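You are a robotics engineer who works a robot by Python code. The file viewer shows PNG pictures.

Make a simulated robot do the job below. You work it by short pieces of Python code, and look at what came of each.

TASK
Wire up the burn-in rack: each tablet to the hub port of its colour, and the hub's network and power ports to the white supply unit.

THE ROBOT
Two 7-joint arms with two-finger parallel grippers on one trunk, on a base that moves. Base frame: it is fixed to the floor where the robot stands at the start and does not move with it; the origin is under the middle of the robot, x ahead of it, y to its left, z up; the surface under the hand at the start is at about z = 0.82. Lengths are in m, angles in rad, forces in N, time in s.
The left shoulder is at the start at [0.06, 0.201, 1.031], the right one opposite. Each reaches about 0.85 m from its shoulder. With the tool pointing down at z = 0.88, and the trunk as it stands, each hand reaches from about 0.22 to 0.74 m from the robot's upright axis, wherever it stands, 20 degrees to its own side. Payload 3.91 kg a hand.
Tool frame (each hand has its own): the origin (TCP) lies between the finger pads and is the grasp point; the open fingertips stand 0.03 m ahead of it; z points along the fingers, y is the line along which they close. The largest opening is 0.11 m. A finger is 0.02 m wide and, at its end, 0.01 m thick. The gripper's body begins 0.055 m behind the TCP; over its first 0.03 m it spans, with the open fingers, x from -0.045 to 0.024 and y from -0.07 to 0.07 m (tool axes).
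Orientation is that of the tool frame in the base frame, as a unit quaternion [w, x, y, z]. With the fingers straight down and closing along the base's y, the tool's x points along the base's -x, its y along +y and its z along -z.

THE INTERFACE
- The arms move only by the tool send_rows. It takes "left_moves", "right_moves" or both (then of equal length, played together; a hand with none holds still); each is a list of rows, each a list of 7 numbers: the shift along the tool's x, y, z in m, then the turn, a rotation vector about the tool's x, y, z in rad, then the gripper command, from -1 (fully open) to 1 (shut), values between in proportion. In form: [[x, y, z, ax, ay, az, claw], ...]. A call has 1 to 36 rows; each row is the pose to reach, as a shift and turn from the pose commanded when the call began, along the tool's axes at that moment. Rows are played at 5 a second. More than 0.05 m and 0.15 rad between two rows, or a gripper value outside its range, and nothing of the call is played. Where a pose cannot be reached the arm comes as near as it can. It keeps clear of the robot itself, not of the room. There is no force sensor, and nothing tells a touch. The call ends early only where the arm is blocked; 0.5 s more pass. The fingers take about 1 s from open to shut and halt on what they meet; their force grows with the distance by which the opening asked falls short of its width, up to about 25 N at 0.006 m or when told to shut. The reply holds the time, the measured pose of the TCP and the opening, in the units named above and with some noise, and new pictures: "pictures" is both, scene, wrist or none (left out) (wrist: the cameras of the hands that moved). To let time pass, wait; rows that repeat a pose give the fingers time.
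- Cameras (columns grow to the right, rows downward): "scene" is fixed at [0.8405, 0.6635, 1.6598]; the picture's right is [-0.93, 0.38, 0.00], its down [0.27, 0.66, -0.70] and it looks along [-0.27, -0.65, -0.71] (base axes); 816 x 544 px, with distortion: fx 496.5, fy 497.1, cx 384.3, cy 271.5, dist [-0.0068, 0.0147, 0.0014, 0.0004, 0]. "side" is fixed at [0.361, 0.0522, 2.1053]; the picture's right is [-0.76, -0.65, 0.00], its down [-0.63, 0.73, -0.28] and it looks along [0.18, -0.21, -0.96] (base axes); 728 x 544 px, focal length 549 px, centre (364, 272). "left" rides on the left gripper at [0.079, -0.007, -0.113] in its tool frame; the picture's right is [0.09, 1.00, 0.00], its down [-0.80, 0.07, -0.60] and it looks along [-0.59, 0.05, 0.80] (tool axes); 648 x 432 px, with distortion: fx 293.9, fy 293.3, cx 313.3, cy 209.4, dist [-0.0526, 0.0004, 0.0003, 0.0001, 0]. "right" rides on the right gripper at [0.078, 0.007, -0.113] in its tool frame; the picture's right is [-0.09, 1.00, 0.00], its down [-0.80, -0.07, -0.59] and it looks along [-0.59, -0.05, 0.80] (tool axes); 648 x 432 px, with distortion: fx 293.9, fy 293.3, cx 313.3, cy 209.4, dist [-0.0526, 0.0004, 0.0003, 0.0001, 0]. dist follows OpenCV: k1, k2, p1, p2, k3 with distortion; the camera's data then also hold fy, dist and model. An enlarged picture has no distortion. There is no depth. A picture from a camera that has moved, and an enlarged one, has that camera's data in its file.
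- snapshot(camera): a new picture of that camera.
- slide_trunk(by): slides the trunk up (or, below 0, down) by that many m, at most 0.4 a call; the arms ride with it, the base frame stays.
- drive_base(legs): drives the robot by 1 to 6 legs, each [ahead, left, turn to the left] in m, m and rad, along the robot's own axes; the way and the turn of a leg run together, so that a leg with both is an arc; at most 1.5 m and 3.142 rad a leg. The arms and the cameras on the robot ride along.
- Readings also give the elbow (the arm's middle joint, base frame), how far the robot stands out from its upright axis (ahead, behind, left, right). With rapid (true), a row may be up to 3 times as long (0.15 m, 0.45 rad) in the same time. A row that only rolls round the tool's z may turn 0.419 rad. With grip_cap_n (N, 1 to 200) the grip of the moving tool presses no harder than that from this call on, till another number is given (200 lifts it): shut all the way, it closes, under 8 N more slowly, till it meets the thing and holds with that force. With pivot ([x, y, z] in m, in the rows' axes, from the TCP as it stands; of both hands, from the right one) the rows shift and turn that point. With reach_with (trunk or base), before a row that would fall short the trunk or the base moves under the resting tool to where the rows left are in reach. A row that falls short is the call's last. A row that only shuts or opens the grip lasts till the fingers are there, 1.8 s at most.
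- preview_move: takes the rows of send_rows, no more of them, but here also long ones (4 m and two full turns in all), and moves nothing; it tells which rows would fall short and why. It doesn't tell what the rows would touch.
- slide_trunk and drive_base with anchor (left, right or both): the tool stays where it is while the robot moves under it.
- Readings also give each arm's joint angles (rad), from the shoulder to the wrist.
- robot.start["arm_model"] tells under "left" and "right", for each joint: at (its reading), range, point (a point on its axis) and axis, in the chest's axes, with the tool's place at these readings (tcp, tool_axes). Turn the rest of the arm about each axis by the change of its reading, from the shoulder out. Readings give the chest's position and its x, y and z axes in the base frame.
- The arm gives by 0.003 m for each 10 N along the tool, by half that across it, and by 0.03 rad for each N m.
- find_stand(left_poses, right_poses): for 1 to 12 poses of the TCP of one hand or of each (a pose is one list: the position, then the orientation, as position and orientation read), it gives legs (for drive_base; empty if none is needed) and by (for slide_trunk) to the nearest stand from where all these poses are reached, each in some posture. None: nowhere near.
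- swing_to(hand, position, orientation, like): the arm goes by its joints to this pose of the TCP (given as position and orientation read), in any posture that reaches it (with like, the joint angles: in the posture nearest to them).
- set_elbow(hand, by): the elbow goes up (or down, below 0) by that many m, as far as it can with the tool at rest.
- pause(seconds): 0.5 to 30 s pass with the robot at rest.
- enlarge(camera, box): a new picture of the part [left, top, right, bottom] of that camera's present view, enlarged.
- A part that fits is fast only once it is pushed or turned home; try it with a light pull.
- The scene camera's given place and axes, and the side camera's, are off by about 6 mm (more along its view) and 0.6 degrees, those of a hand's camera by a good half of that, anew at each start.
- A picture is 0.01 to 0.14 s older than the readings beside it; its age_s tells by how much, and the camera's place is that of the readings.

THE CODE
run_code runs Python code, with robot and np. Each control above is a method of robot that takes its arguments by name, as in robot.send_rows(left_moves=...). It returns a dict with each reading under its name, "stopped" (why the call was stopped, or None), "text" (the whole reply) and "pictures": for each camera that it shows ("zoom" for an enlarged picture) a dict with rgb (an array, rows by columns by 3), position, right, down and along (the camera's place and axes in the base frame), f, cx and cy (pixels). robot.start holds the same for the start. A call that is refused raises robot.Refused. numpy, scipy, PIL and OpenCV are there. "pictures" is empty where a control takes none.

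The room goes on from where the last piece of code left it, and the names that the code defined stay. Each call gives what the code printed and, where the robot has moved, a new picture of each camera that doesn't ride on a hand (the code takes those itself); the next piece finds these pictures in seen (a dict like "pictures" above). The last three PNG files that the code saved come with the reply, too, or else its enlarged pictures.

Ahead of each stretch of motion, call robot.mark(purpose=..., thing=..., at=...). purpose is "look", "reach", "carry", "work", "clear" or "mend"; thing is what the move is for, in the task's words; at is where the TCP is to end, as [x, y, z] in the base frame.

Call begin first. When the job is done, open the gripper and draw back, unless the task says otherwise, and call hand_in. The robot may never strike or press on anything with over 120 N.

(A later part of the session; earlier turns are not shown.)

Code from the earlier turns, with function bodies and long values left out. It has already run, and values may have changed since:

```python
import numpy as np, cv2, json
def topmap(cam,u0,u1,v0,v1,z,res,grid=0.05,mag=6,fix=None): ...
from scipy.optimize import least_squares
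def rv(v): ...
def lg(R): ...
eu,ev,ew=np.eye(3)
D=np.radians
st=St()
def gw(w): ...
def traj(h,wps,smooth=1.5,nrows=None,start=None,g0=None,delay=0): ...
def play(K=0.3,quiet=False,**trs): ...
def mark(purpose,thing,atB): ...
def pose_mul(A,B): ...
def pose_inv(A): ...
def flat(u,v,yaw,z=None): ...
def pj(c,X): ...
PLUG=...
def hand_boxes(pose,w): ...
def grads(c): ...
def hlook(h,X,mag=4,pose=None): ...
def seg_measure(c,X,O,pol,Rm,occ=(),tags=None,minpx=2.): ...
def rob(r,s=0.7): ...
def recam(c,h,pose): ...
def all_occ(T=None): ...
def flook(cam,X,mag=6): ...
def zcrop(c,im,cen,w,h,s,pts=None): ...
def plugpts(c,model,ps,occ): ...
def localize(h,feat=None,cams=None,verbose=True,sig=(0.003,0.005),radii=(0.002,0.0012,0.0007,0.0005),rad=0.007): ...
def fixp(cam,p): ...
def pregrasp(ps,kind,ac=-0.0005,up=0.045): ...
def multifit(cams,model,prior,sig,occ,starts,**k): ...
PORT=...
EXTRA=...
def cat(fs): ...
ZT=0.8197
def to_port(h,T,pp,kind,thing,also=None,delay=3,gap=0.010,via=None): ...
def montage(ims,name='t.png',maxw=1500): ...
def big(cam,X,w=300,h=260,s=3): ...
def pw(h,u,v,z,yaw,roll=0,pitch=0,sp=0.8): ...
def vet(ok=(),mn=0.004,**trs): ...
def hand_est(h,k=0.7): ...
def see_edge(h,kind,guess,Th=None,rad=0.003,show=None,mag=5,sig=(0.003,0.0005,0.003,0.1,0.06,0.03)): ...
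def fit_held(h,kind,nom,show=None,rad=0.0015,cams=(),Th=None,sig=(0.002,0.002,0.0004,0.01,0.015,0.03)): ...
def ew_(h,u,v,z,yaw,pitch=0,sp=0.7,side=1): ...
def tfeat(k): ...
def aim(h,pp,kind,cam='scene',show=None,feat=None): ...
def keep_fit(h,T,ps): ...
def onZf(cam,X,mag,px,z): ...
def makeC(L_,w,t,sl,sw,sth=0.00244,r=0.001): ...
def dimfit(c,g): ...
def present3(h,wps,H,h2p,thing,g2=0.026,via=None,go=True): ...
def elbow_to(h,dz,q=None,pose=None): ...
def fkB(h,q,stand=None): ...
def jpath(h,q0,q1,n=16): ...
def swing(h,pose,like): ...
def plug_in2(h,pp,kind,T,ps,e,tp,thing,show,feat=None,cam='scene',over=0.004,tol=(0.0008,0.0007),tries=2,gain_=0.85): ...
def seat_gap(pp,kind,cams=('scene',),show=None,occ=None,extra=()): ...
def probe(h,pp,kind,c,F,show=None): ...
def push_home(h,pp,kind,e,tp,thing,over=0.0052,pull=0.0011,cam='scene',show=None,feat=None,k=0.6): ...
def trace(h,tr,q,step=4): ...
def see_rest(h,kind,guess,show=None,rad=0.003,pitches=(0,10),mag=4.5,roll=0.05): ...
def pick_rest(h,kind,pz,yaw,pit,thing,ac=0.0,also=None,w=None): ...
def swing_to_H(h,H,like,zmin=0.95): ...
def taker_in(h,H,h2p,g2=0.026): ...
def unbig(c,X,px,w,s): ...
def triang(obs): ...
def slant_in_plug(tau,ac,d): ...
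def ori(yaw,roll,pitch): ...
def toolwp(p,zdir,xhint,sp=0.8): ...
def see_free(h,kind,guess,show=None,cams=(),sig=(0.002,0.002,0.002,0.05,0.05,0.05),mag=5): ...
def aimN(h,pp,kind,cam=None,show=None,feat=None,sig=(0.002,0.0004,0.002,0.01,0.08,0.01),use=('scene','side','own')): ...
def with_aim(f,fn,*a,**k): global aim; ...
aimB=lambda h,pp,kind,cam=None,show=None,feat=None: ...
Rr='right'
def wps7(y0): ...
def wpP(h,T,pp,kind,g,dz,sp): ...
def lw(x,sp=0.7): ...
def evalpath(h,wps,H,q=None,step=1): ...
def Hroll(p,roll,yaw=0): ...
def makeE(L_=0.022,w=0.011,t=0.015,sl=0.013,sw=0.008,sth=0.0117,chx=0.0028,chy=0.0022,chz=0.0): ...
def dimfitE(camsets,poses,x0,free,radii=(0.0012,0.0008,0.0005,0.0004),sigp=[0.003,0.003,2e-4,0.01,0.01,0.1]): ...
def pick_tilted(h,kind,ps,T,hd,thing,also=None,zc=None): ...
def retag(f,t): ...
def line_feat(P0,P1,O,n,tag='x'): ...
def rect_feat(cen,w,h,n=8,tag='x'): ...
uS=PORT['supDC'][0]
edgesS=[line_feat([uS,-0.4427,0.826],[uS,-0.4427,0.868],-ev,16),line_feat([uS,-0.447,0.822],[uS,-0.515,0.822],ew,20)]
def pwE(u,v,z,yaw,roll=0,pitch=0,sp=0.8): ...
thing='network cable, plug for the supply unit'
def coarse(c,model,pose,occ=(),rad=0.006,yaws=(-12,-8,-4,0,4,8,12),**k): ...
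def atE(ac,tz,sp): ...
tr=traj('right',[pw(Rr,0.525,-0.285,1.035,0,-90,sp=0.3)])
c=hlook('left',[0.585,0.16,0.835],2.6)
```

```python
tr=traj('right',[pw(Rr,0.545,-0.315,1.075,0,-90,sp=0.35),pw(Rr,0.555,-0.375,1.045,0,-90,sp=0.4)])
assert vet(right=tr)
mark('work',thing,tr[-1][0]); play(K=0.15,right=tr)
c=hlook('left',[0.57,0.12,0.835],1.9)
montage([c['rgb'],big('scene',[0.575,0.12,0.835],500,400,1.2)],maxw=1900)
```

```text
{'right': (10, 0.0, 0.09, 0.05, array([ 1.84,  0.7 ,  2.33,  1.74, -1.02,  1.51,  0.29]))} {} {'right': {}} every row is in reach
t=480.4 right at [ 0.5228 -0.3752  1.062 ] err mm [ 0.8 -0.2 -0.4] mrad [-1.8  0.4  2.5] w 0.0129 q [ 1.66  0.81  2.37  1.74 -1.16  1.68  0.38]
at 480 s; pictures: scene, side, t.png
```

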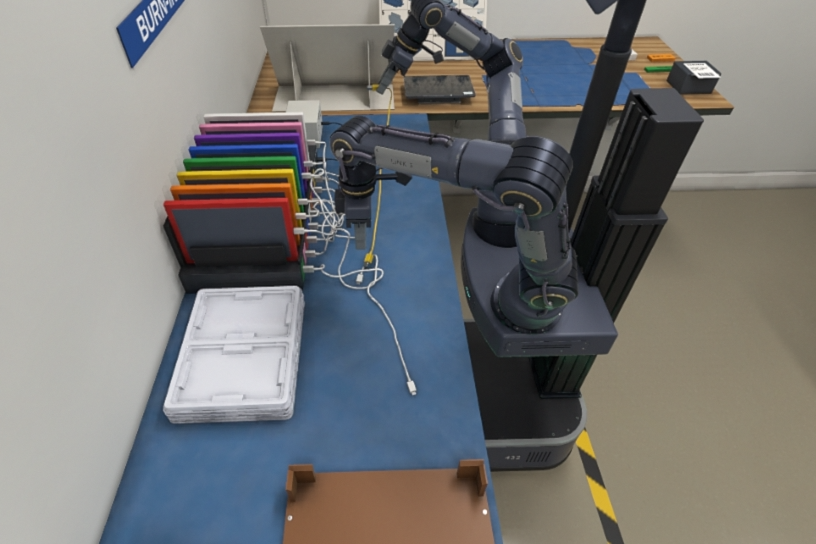

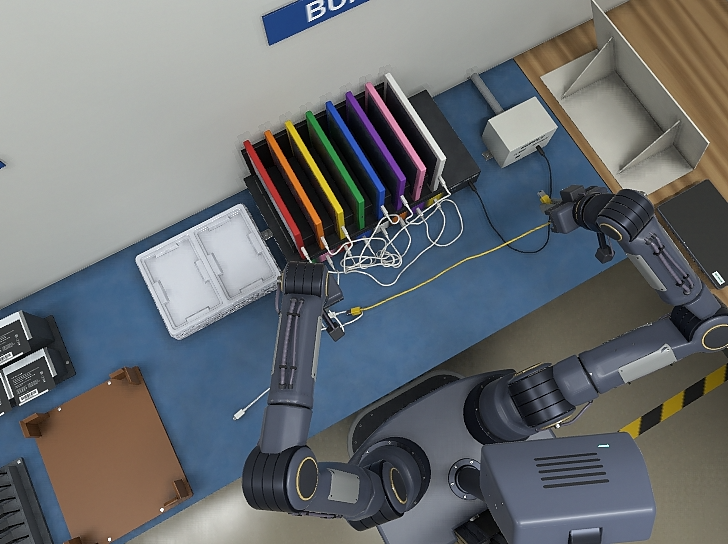

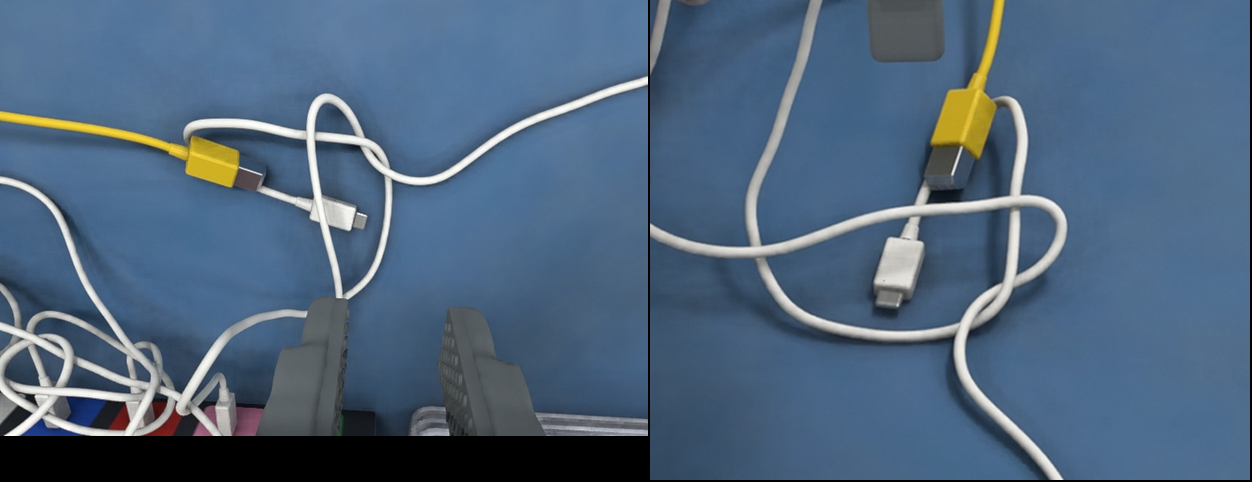

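```python
tr=traj('right',[pw(Rr,0.60,-0.478,1.04,0,-90,sp=0.6)])
assert vet(right=tr)
mark('carry',thing,tr[-1][0]); play(K=0.15,right=tr)
c=hlook('left',[0.57,0.08,0.835],1.6)
montage([c['rgb'],big('scene',[0.575,0.08,0.835],500,400,1.2)],maxw=1900)
```

```text
{'right': (6, 0.0, 0.24, 0.08, array([ 1.64,  0.77,  2.1 ,  1.42, -1.15,  1.56,  0.02]))} {} {'right': {}} every row is in reach
t=482.1 right at [ 0.5663 -0.4786  1.0563] err mm [-0.7 -0.6 -1.1] mrad [-1.8  0.4  2.5] w 0.0129 q [ 1.61  0.81  2.13  1.42 -1.2   1.6   0.04]
at 482 s; pictures: scene, side, t.png
```

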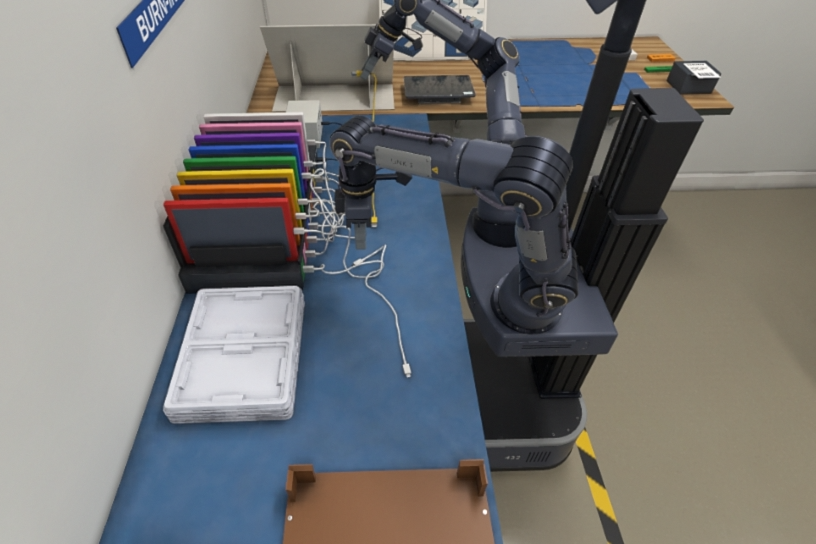

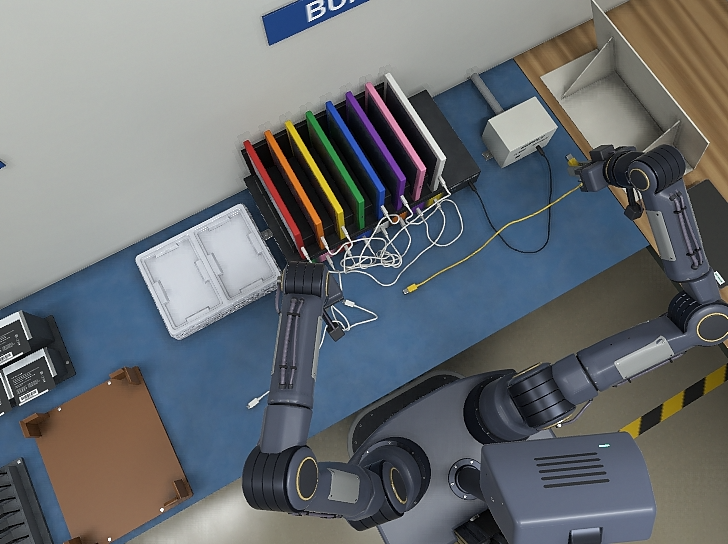

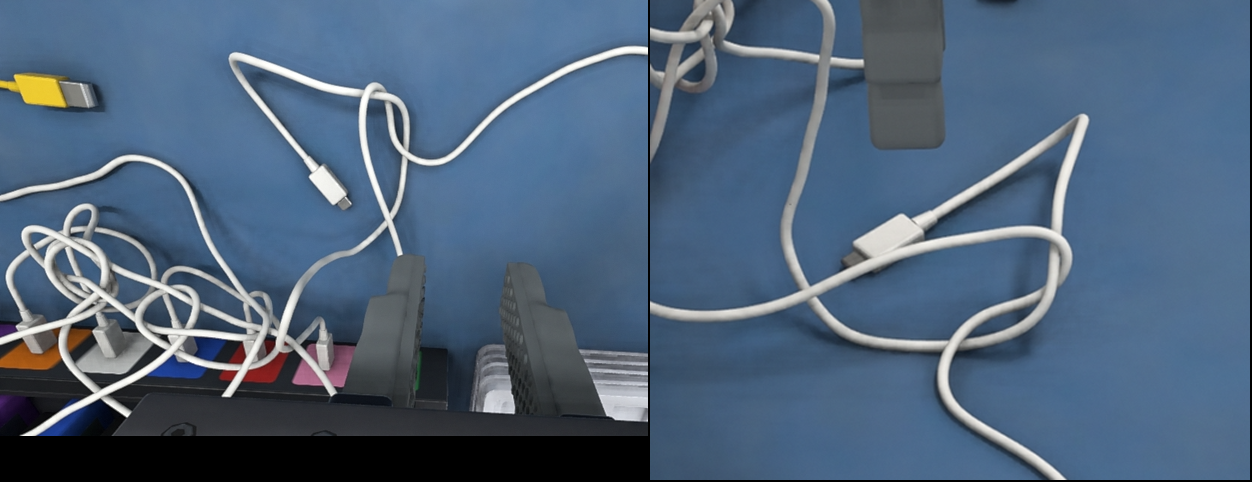

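```python
Th=hand_est('left'); c=recam(hlook('left',[0.59,0.09,0.8232],5),'left',Th); c['step']=3
im=topmap('scene',0.50,0.72,0.0,0.22,ZT+0.0035,0.0004,fix=fixp); montage([c['rgb'],im])
```

```text
at 482 s; pictures: t.png
```

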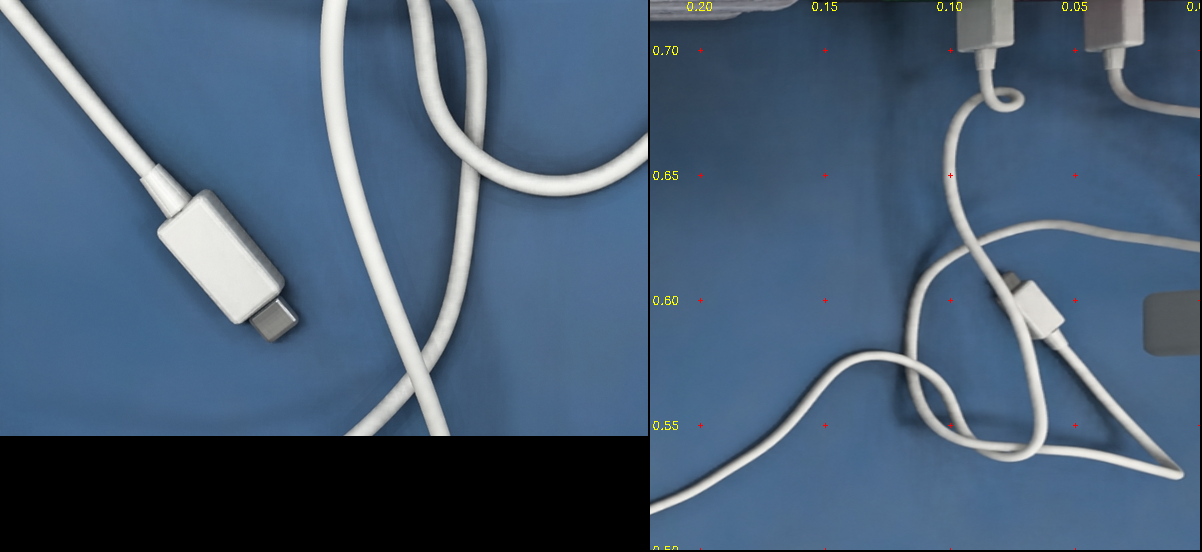

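```python
sh=[]; pz,yw,pit=see_rest('left','C',flat(0.604,0.072,D(37),ZT+0.0035),show=sh,rad=0.005)
p1=flat(pz[0],pz[1],D(yw),ZT+0.0035); pg=pregrasp(p1,'C',up=0.05)
tl=traj('left',[(pg[0]+[0,0.005,0.015],pg[1],gw(0.021),0.6),(pg[0],pg[1],None,0.5)])
ppL=(np.array(PORT['supLAN']),rv([-np.pi/2,0,0]))
Tq=(st.cmd['right'][0]+np.array([0.0,0.001,-0.0005]),st.cmd['right'][1])
to_port('right',Tq,ppL,'E',thing,also=tl,delay=0,gap=0.012,via=[pw(Rr,0.645,-0.481,0.88,0,-90,sp=0.8)])
FL=cat([rect_feat(PORT['supLAN'],0.0129,0.0089)]+edgesS+[line_feat([uS,-0.522,0.822],[uS,-0.535,0.822],ew,6),retag(EXTRA['sup'][0],'text')])
Tr_,ps,e,tp,e0=aim('right',ppL,'E',show=sh,feat=FL); montage(sh)
```

```text
rests at [0.6063 0.0756 0.8232] yaw 39.8 pitch 0.0 roll -7.0 [105] [0.24] 1.69
  {'right': (10, np.float64(0.44), np.float64(0.06)), 'left': (11, np.float64(0.57), np.float64(0.1))} {'r:table': (0.0169, 8), 'r:supply': (0.0263, 9)}
 loc right n 35 med 0.24 dx [ 3.   0.5 -1.   2.5  2.5 -3. ] sd [0.59 0.2  0.3 ]
 plug by hand mm [-22.1    0.52  -0.56] by fit [-24.28   0.36  -0.54] tip [-11.23   1.47  -0.55] mrad [ 0.  1. 85.] [87, 45] [0.23, 0.5] 2.97
at 486 s; pictures: scene, side, t.png
```

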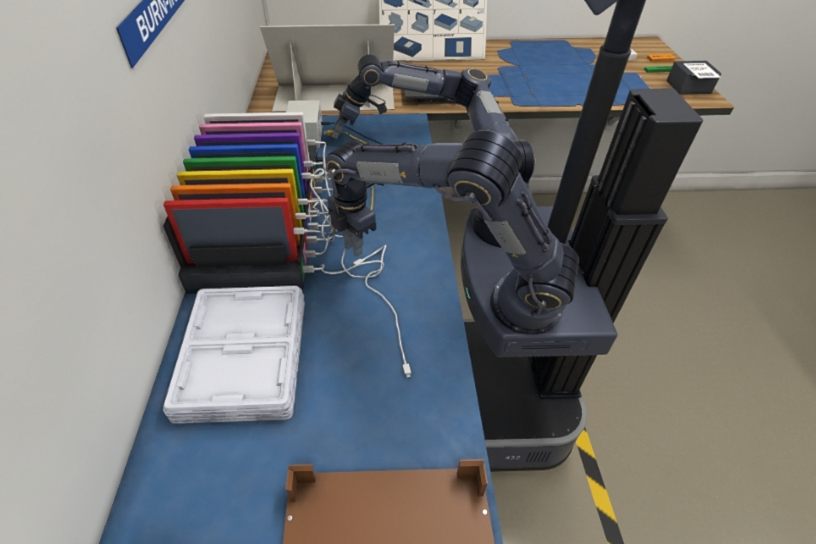

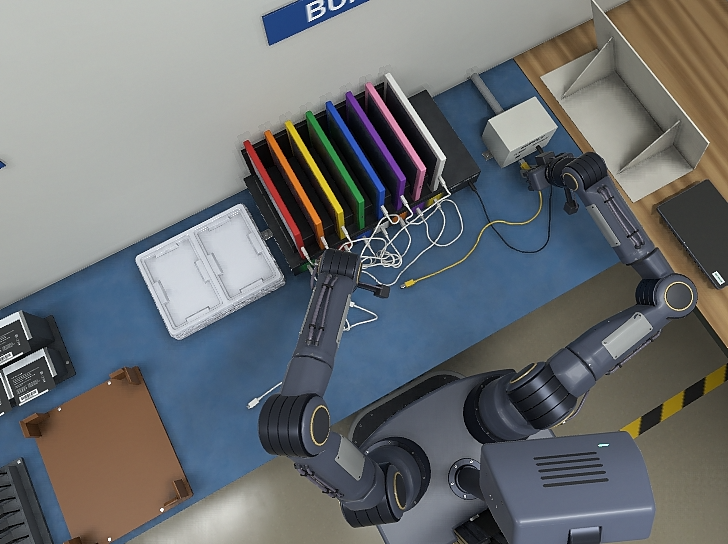

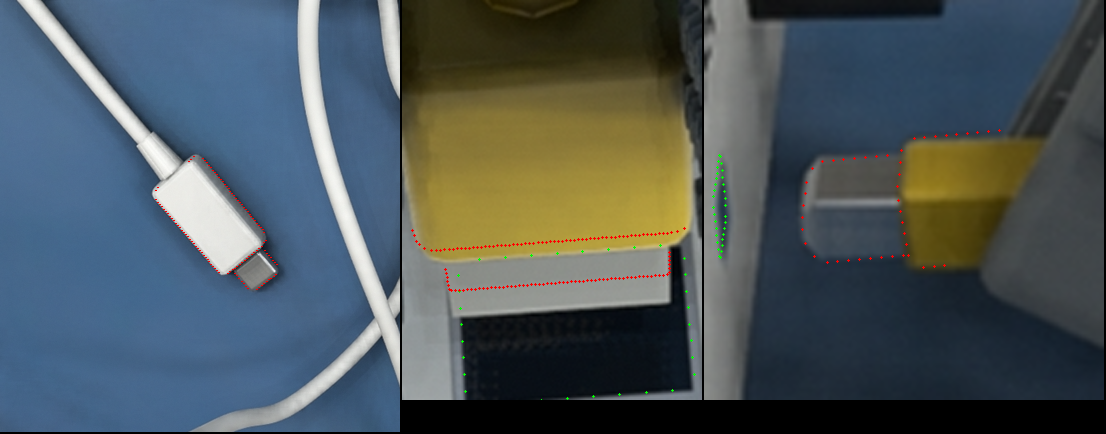

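```python
Th=hand_est('right'); c=recam(hlook('right',[0.723,-0.49,0.86],2.2),'right',Th); im=c['rgb'].copy()
for q in pj(c,FL[0]): cv2.circle(im,(int(q[0]),int(q[1])),1,(0,255,0),-1)
montage([cv2.resize(im,None,fx=1.6,fy=1.6),big('scene',ppL[0]-[0.02,0,0],180,140,4),big('side',ppL[0]-[0.02,0,0],180,140,4)],maxw=1900)
```

```text
at 486 s; pictures: t.png
```

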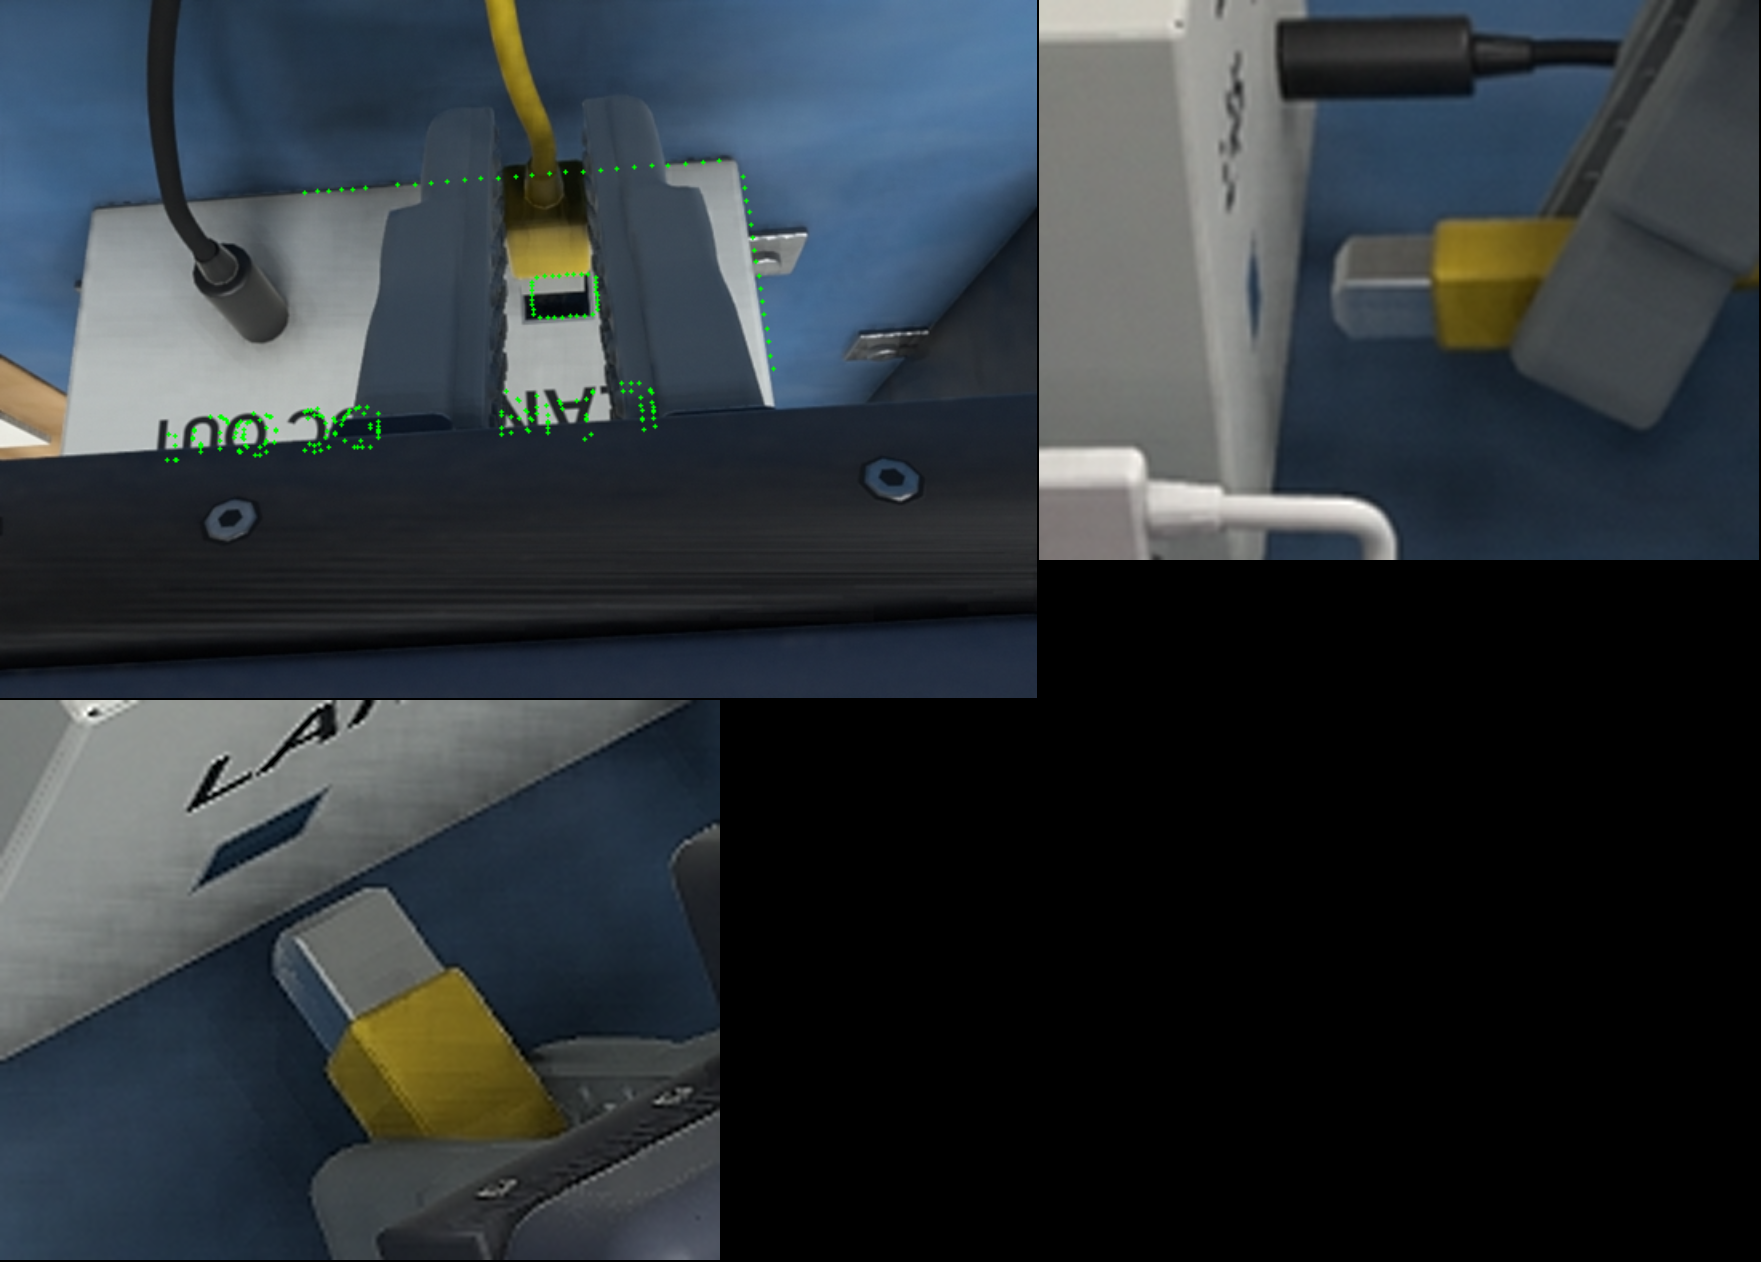

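```python
def tie(c,F,occ=(),radii=(0.0015,0.001,0.0006),sig=0.0015):
    """shift a fixed camera's enlargement across its view so that the marks fit"""
    X,O,pol,tags=F; x=np.zeros(2); A=c['R'][:,:2]
    for Rm in radii:
        grads(c); cm=dict(c,C=c['C']+A@x); i,N,Q,w=seg_measure(cm,X,O,pol,Rm,occ,minpx=1.5)
        s=least_squares(lambda y:np.r_[rob(((pj(dict(c,C=c['C']+A@y),X[i])-Q)*N).sum(1)*w),y/sig],x,x_scale=1e-3); x=s.x
    print(' tie',len(i),np.round(x*1e3,2),'med %.2f'%np.median(np.abs(s.fun[:-2]))); return dict(c,C=c['C']+A@x)
FLp=cat([rect_feat(PORT['supLAN'],0.0129,0.0089),retag(EXTRA['sup'][0],'text')]); k=np.linalg.norm(FLp[0]-ppL[0],axis=1)<0.04; FLp=tuple(np.array(a)[k] for a in FLp)
cSd=tie(flook('side',ppL[0]-[0.015,0,0]),FLp); cSc=tie(flook('scene',ppL[0]-[0.015,0,0]),rect_feat(PORT['supLAN'],0.0129,0.0089))
m=PLUG['E']; Th=hand_est('right'); occ=all_occ({**st.cmd,'right':Th}); g=pose_mul(Th,st.held['right'])
for c in (cSd,cSc): c['step']=2
ps,info=multifit([cSd,cSc],m,g,[0.003,0.003,0.003,0.02,0.04,0.04],occ,[[a,b,c_] for a in (-0.001,0.001) for b in (-0.001,0.001) for c_ in (-0.001,0.001)],radii=(0.0012,0.0008,0.0005),wshell=1.0)
e=pose_mul(pose_inv(ppL),ps); print(np.round(e[0]*1e3,2),np.round(lg(e[1])*1e3),info, 'by hand_est',np.round(pose_mul(pose_inv(ppL),g)[0]*1e3,2))
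sh=[zcrop(c,c['rgb'],pj(c,ps[0]+[0.008,0,0])[0],150,130,5,[(FLp[0],(0,255,0)),(plugpts(c,m,ps,occ),(255,0,0))]) for c in (cSd,cSc)]; montage(sh,maxw=1900)
```

```text
tie 91 [-0.11 -0.34] med 0.24
 tie 32 [-0.31 -0.23] med 0.33
[-23.9    0.52  -1.  ] [-1. 16. 11.] {'n': [67, 64], 'med': [0.3, 0.26], 'sd': array([ 0.13,  0.26,  0.23, 17.65, 17.86, 16.67]), 'score': np.float64(4.0)} by hand_est [-24.82  -0.56  -2.22]
at 486 s; pictures: t.png
```

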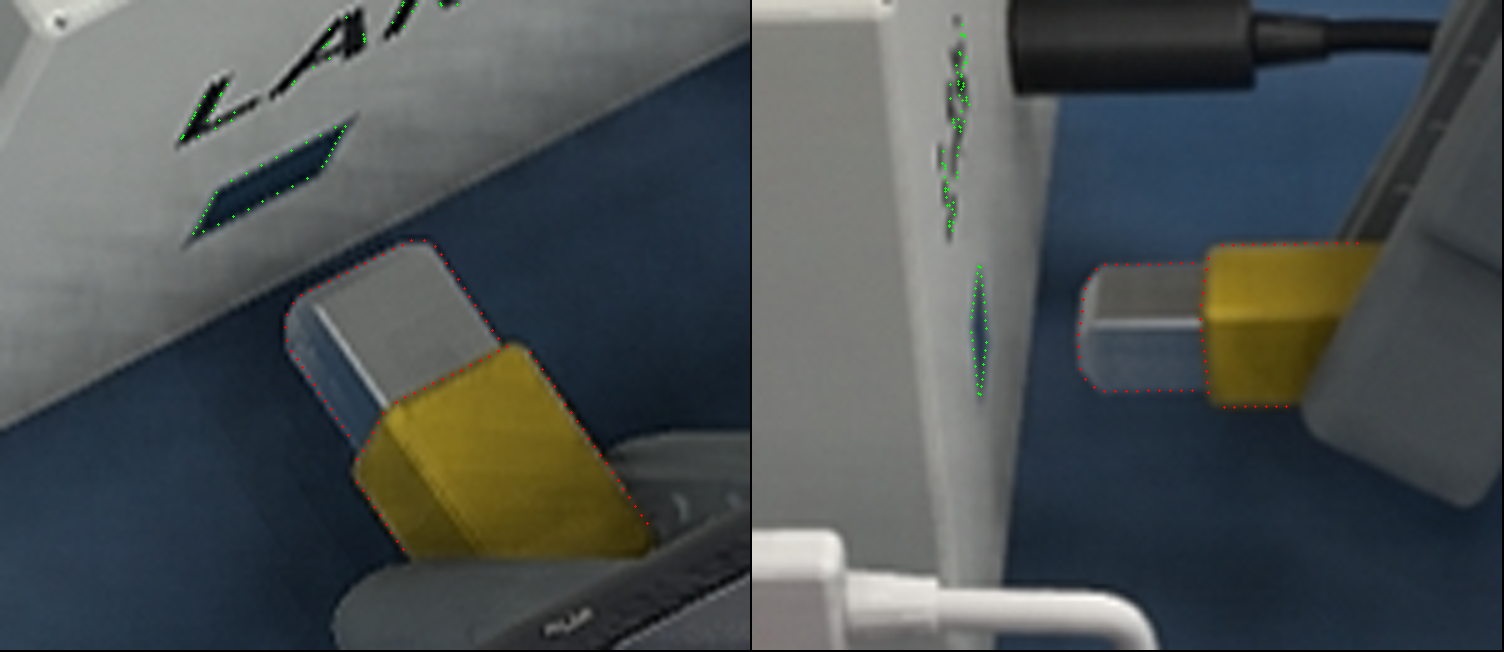

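```python
_hb0=hand_boxes
def hand_boxes(pose,w):
    out=_hb0(pose,w); out[-2]=(pose,[-0.024,-0.055,-0.10],[0.0225,0.055,-0.0555]); return out
FL=cat([rect_feat(PORT['supLAN'],0.0129,0.0089)]+edgesS+[line_feat([uS,-0.522,0.822],[uS,-0.535,0.822],ew,6),line_feat([uS,-0.552,0.822],[uS,-0.567,0.822],ew,6),retag(EXTRA['sup'][0],'text')])
T1=localize('right',FL,rad=0.003); c=recam(hlook('right',[0.723,-0.50,0.86],2.6),'right',T1); im=c['rgb'].copy()
for q in pj(c,FL[0]): cv2.circle(im,(int(q[0]),int(q[1])),1,(0,255,0),-1)
cH=recam(hlook('right',ps[0],6),'right',T1); cH['step']=2
montage([cv2.resize(im,None,fx=1.5,fy=1.5),zcrop(cH,cH['rgb'],pj(cH,ps[0]+[0.004,0,0])[0],220,260,2.5,[(FL[0],(0,255,0)),(plugpts(cH,m,ps,occ),(255,0,0))])],maxw=1900)
```

```text
 loc right n 47 med 0.34 dx [ 0.4  0.6  0.1 -3.6  3.2 -0.1] sd [0.41 0.2  0.22]
at 486 s; pictures: t.png
```

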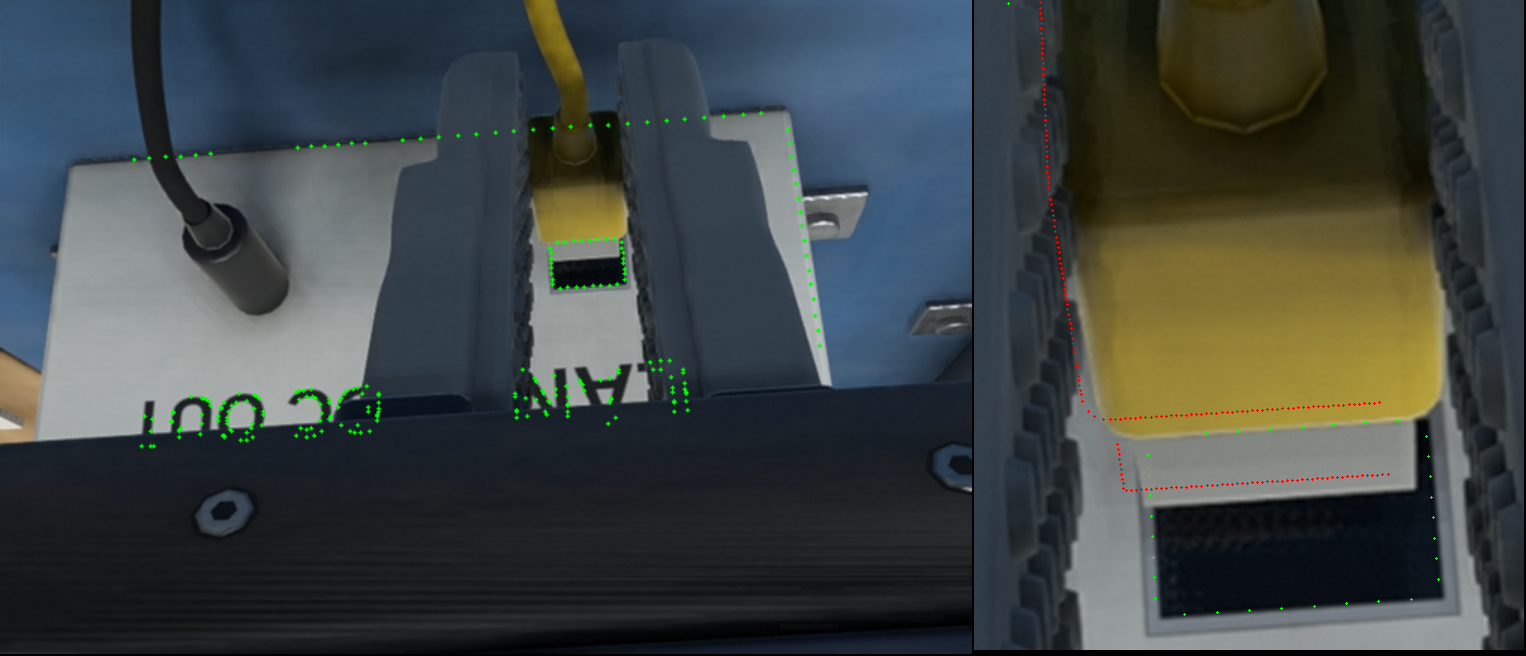

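```python
TIE={}
def aimE(h,pp,kind,cam=None,show=None,feat=None,use=('scene','side','own'),sig=(0.002,0.002,0.002,0.008,0.012,0.02)):
    model=PLUG[kind]; T=localize(h,feat,rad=0.003); pr=pose_mul(T,st.held[h]); occ=all_occ({**st.cmd,h:T})+[(pp,[0.0007,-0.05,-0.05],[0.05,0.05,0.05])]; cs=[]
    for k in use:
        if k=='own': c=recam(hlook(h,pr[0],6),h,T); c['step']=3
        else: c=flook(k,pp[0]-pp[1][:,0]*0.012); c['C']=c['C']+TIE.get(k,0); c['step']=2
        cs.append(c)
    ps,info=multifit(cs,model,pr,list(sig),occ,[[a,b,0] for a in (-0.0012,0,0.0012) for b in (-0.001,0,0.001)],radii=(0.001,0.0007,0.0005,0.0004),wshell=1.0)
    e0=pose_mul(pose_inv(pp),pr); e=pose_mul(pose_inv(pp),ps); tp=e[0]+e[1][:,0]*model['sl']
    print(' plug by hand mm',np.round(e0[0]*1e3,2),'by fit',np.round(e[0]*1e3,2),'tip',np.round(tp*1e3,2),'mrad',np.round(lg(e[1])*1e3),info['n'],info['med'],info['score'])
    if show is not None:
        Xp=feat[0][np.linalg.norm(feat[0]-pp[0],axis=1)<0.009]
        for k,c in zip(use,cs):
            w,s=(115,4) if k!='own' else (230,2)
            show.append(zcrop(c,c['rgb'],pj(c,ps[0]+pp[1][:,0]*0.007)[0],w,w,s,[(Xp,(0,255,0)),(plugpts(c,model,ps,occ),(255,0,0))]))
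    return T,ps,e,tp,e0
TIE={'side':cSd['C']-flook('side',ppL[0]-[0.015,0,0])['C'],'scene':cSc['C']-flook('scene',ppL[0]-[0.015,0,0])['C']}
sh=[]; Tr_,ps,e,tp,e0=aimE('right',ppL,'E',show=sh,feat=FL); montage(sh)
```

```text
loc right n 44 med 0.28 dx [ 0.1  0.6  0.1 -2.8  2.4  1.3] sd [0.41 0.19 0.21]
 plug by hand mm [-24.95  -0.6   -0.32] by fit [-24.12  -0.36  -0.18] tip [-11.03  -0.2   -0.31] mrad [-5. 10. 12.] [65, 84, 116] [0.5, 0.25, 0.33] 5.92
at 486 s; pictures: t.png
```

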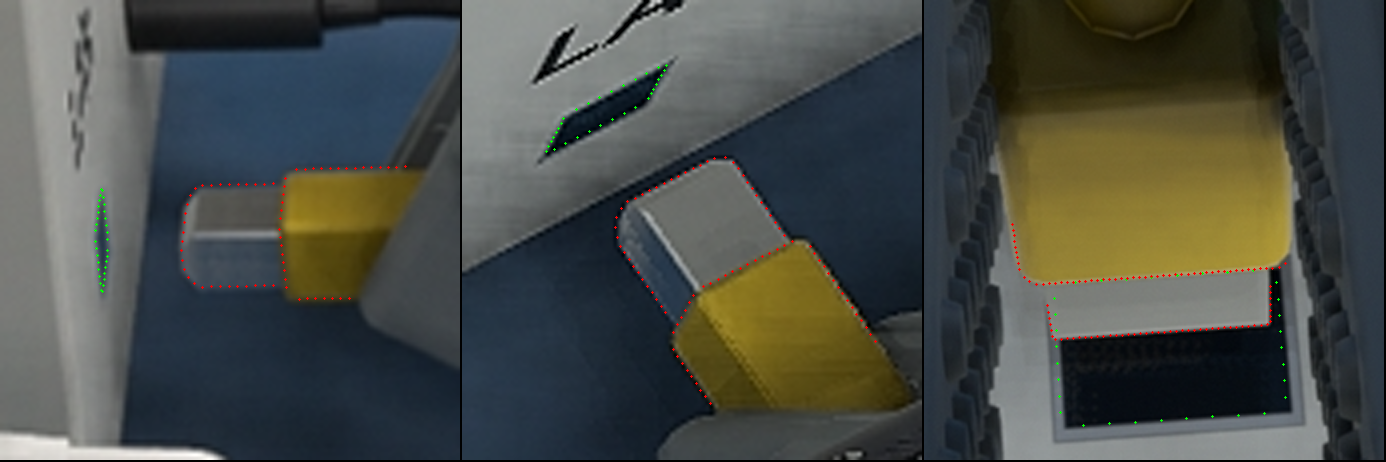

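```python
sh=[]; res=with_aim(aimE,plug_in2,'right',ppL,'E',Tr_,ps,e,tp,thing,sh,feat=FL); print(res); montage(sh)
for t,cmd,meas,r in st.log[-4:]: print(round(t,1),np.round((cmd['right'][0]-st.cmd['right'][0])*1e3,2),np.round((meas['right'][0]-st.cmd['right'][0])*1e3,2))
```

```text
loc right n 91 med 0.38 dx [ 1.3  1.8 -1.1 -7.7  4.4 -7.5] sd [0.16 0.15 0.15]
 plug by hand mm [-14.07   1.1    1.03] by fit [-15.88   0.49   1.07] tip [-2.78  0.49  0.9 ] mrad [-6. 13.  0.] [57, 79, 114] [0.52, 0.26, 0.49] 5.22
 loc right n 104 med 0.32 dx [  1.1   1.6  -1.8  -9.5   4.1 -10.7] sd [0.15 0.12 0.14]
 plug by hand mm [-13.3    1.41   0.16] by fit [-15.     0.68   0.24] tip [-1.91  0.97 -0.04] mrad [-9. 22. 22.] [61, 81, 114] [0.79, 0.52, 0.27] 5.26
 loc right n 114 med 0.35 dx [  1.3   0.7  -1.8  -9.6   4.1 -11.1] sd [0.14 0.11 0.13]
 plug by hand mm [-12.37   0.76  -0.7 ] by fit [-13.84   0.13  -0.65] tip [-0.74  0.4  -0.88] mrad [-9. 18. 21.] [62, 80, 113] [0.76, 0.26, 0.27] 5.51
NOT ALIGNED
False
485.3 [-10.53   0.34  -0.85] [-10.13  -1.44  -0.76]
486.4 [-1.71  0.6  -1.02] [-2.   -0.59 -2.26]
486.9 [-0.71 -0.03 -0.68] [-1.12  0.17 -1.86]
487.4 [0. 0. 0.] [-0.36 -0.4  -1.46]
at 487 s; pictures: scene, side, t.png
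```

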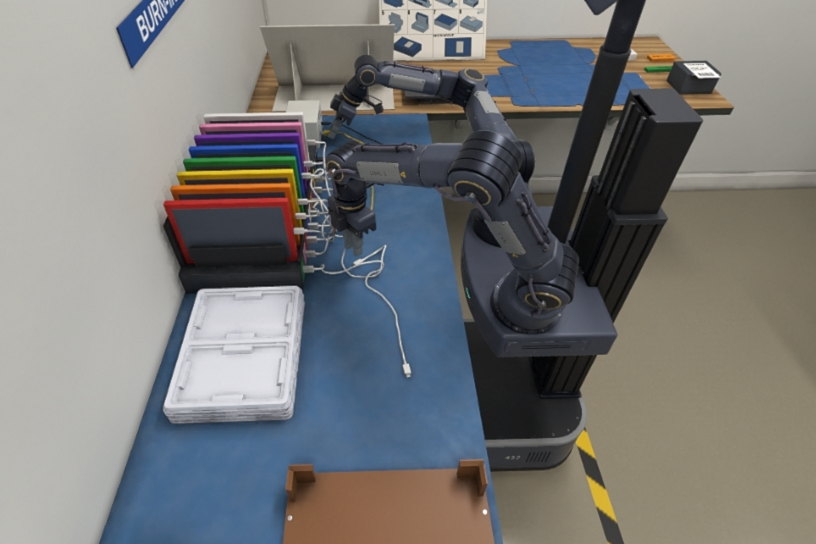

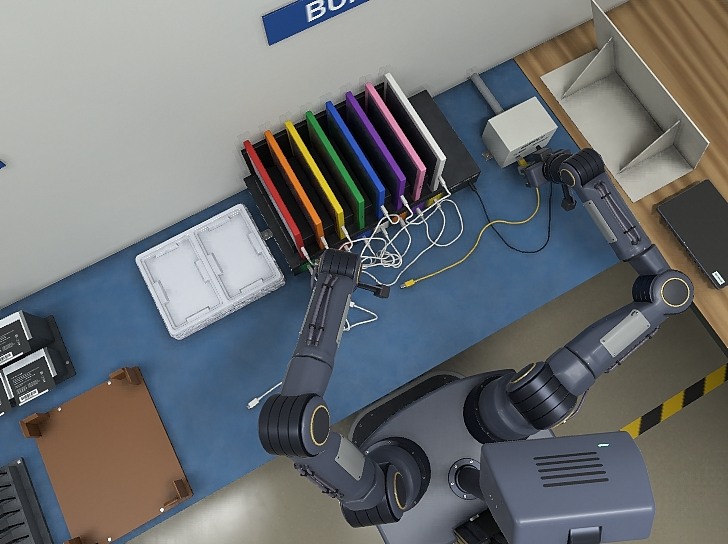

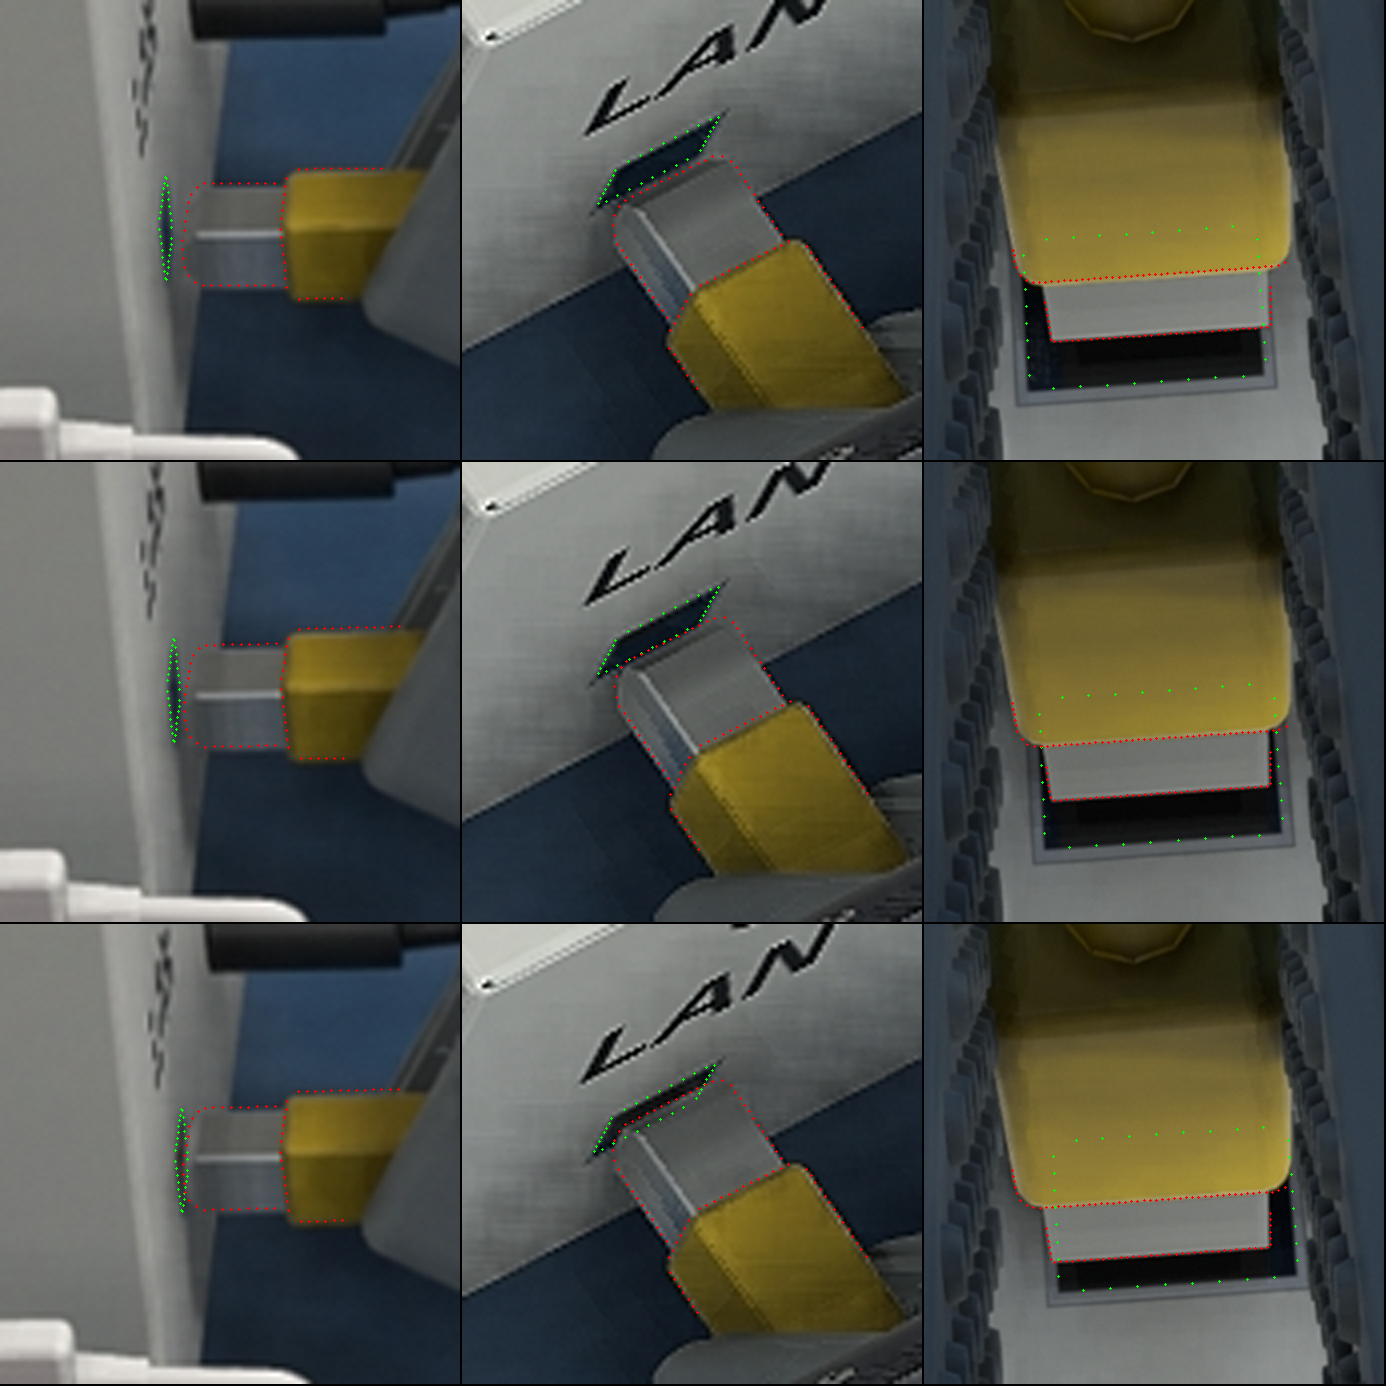

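```python
p,R=st.cmd['right']; mark('work',thing,p+eu*0.014)
play(K=0,quiet=True,right=[(p+[0.0002,0.0006,0.0003],R,1.0),(p+[0.001,0.0007,0.0004],R,1.0),(p+[0.0022,0.0007,0.0004],R,1.0),(p+[0.0035,0.0007,0.0004],R,1.0)])
sh=[]; Tr_,ps,e,tp,e0=aimE('right',ppL,'E',show=sh,feat=FL); montage(sh); print(np.round((st.meas['right'][0]-st.cmd['right'][0])*1e3,2))
```

```text
loc right n 138 med 0.31 dx [-0.6  1.3 -1.2 -2.7  3.7  1.8] sd [0.27 0.09 0.14]
 plug by hand mm [-10.8   -0.2    0.75] by fit [-10.69  -0.11   0.69] tip [2.41 0.06 0.66] mrad [-2.  2. 13.] [50, 63, 75] [0.5, 0.23, 0.4] 5.55
[-0.24  0.07 -1.36]
at 489 s; pictures: scene, side, t.png
```

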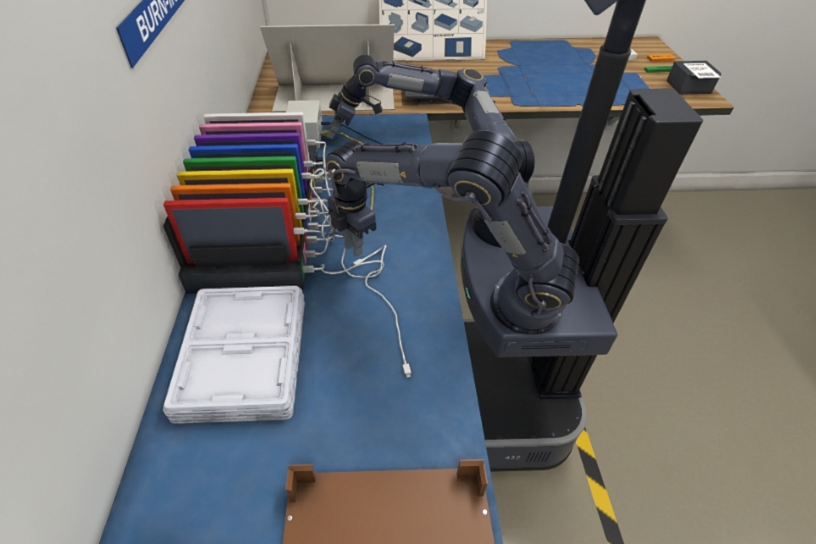

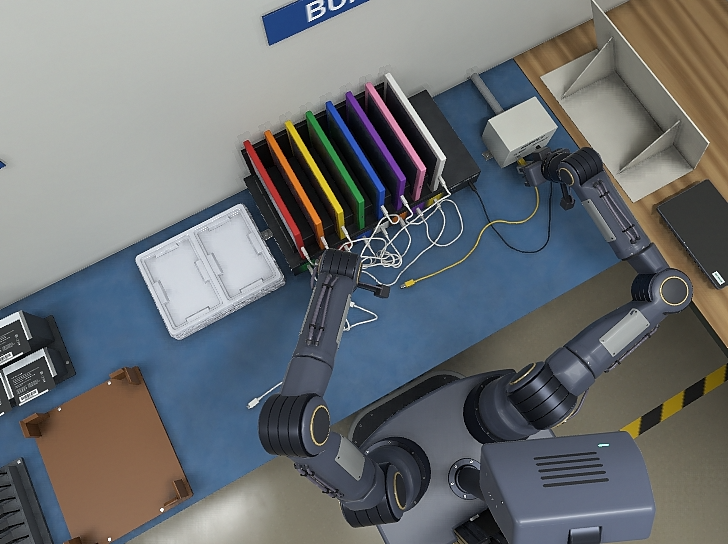

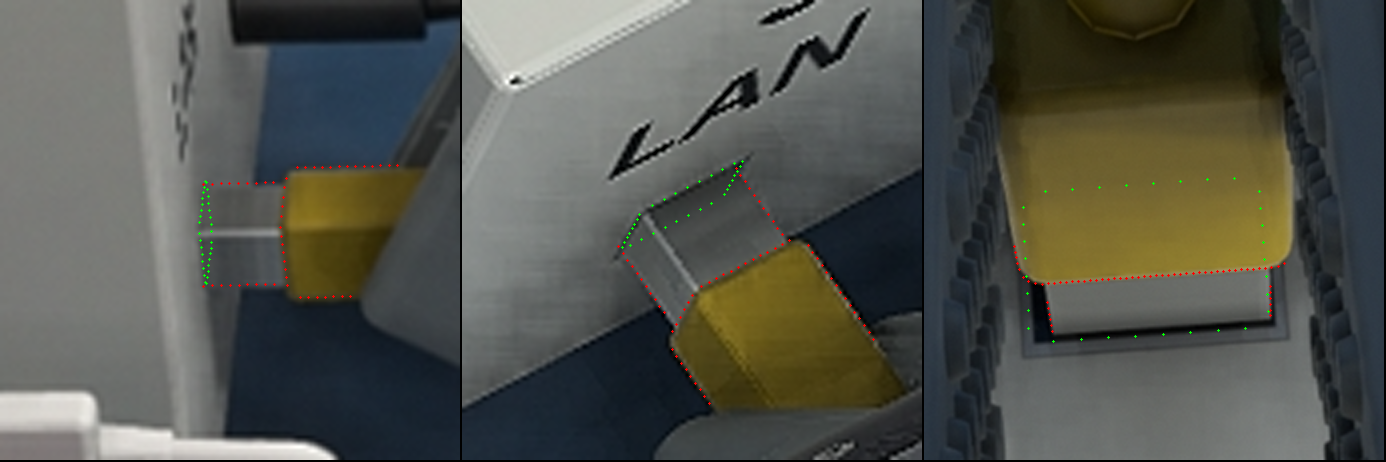

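```python
keep_fit('right',Tr_,ps); sh=[]
res=with_aim(aimE,push_home,'right',ppL,'E',e,tp,thing,over=0.0058,pull=0.0006,show=sh,feat=FL); print(res); montage(sh)
for t,cmd,meas,r in st.log[-3:]: print(round(t,1),np.round((cmd['right'][0]-st.cmd['right'][0])*1e3,2),np.round((meas['right'][0]-st.cmd['right'][0])*1e3,2))
```

```text
loc right n 155 med 0.24 dx [-6.3  1.2 -0.9 -2.3 13.9 -0.4] sd [0.22 0.06 0.12]
 pushed: by hand [ 0.13 -0.26  0.19] width 0.0129
 loc right n 143 med 0.27 dx [ 0.2  1.3 -1.1 -2.2  8.5 -2.6] sd [0.23 0.06 0.13]
 plug by hand mm [ 0.22 -0.23  0.21] by fit [1.4  0.35 0.12] tip [14.5   0.54  0.19] mrad [-5. -5. 15.] [22, 26, 19] [0.29, 0.48, 0.15] 5.83
True
488.5 [-10.09   0.4   -0.03] [-10.33   0.47  -1.4 ]
489.9 [6.4 0.  0. ] [ 0.29 -0.74 -1.5 ]
490.8 [0. 0. 0.] [ 0.2  -0.77 -1.8 ]
at 491 s; pictures: scene, side, t.png
```

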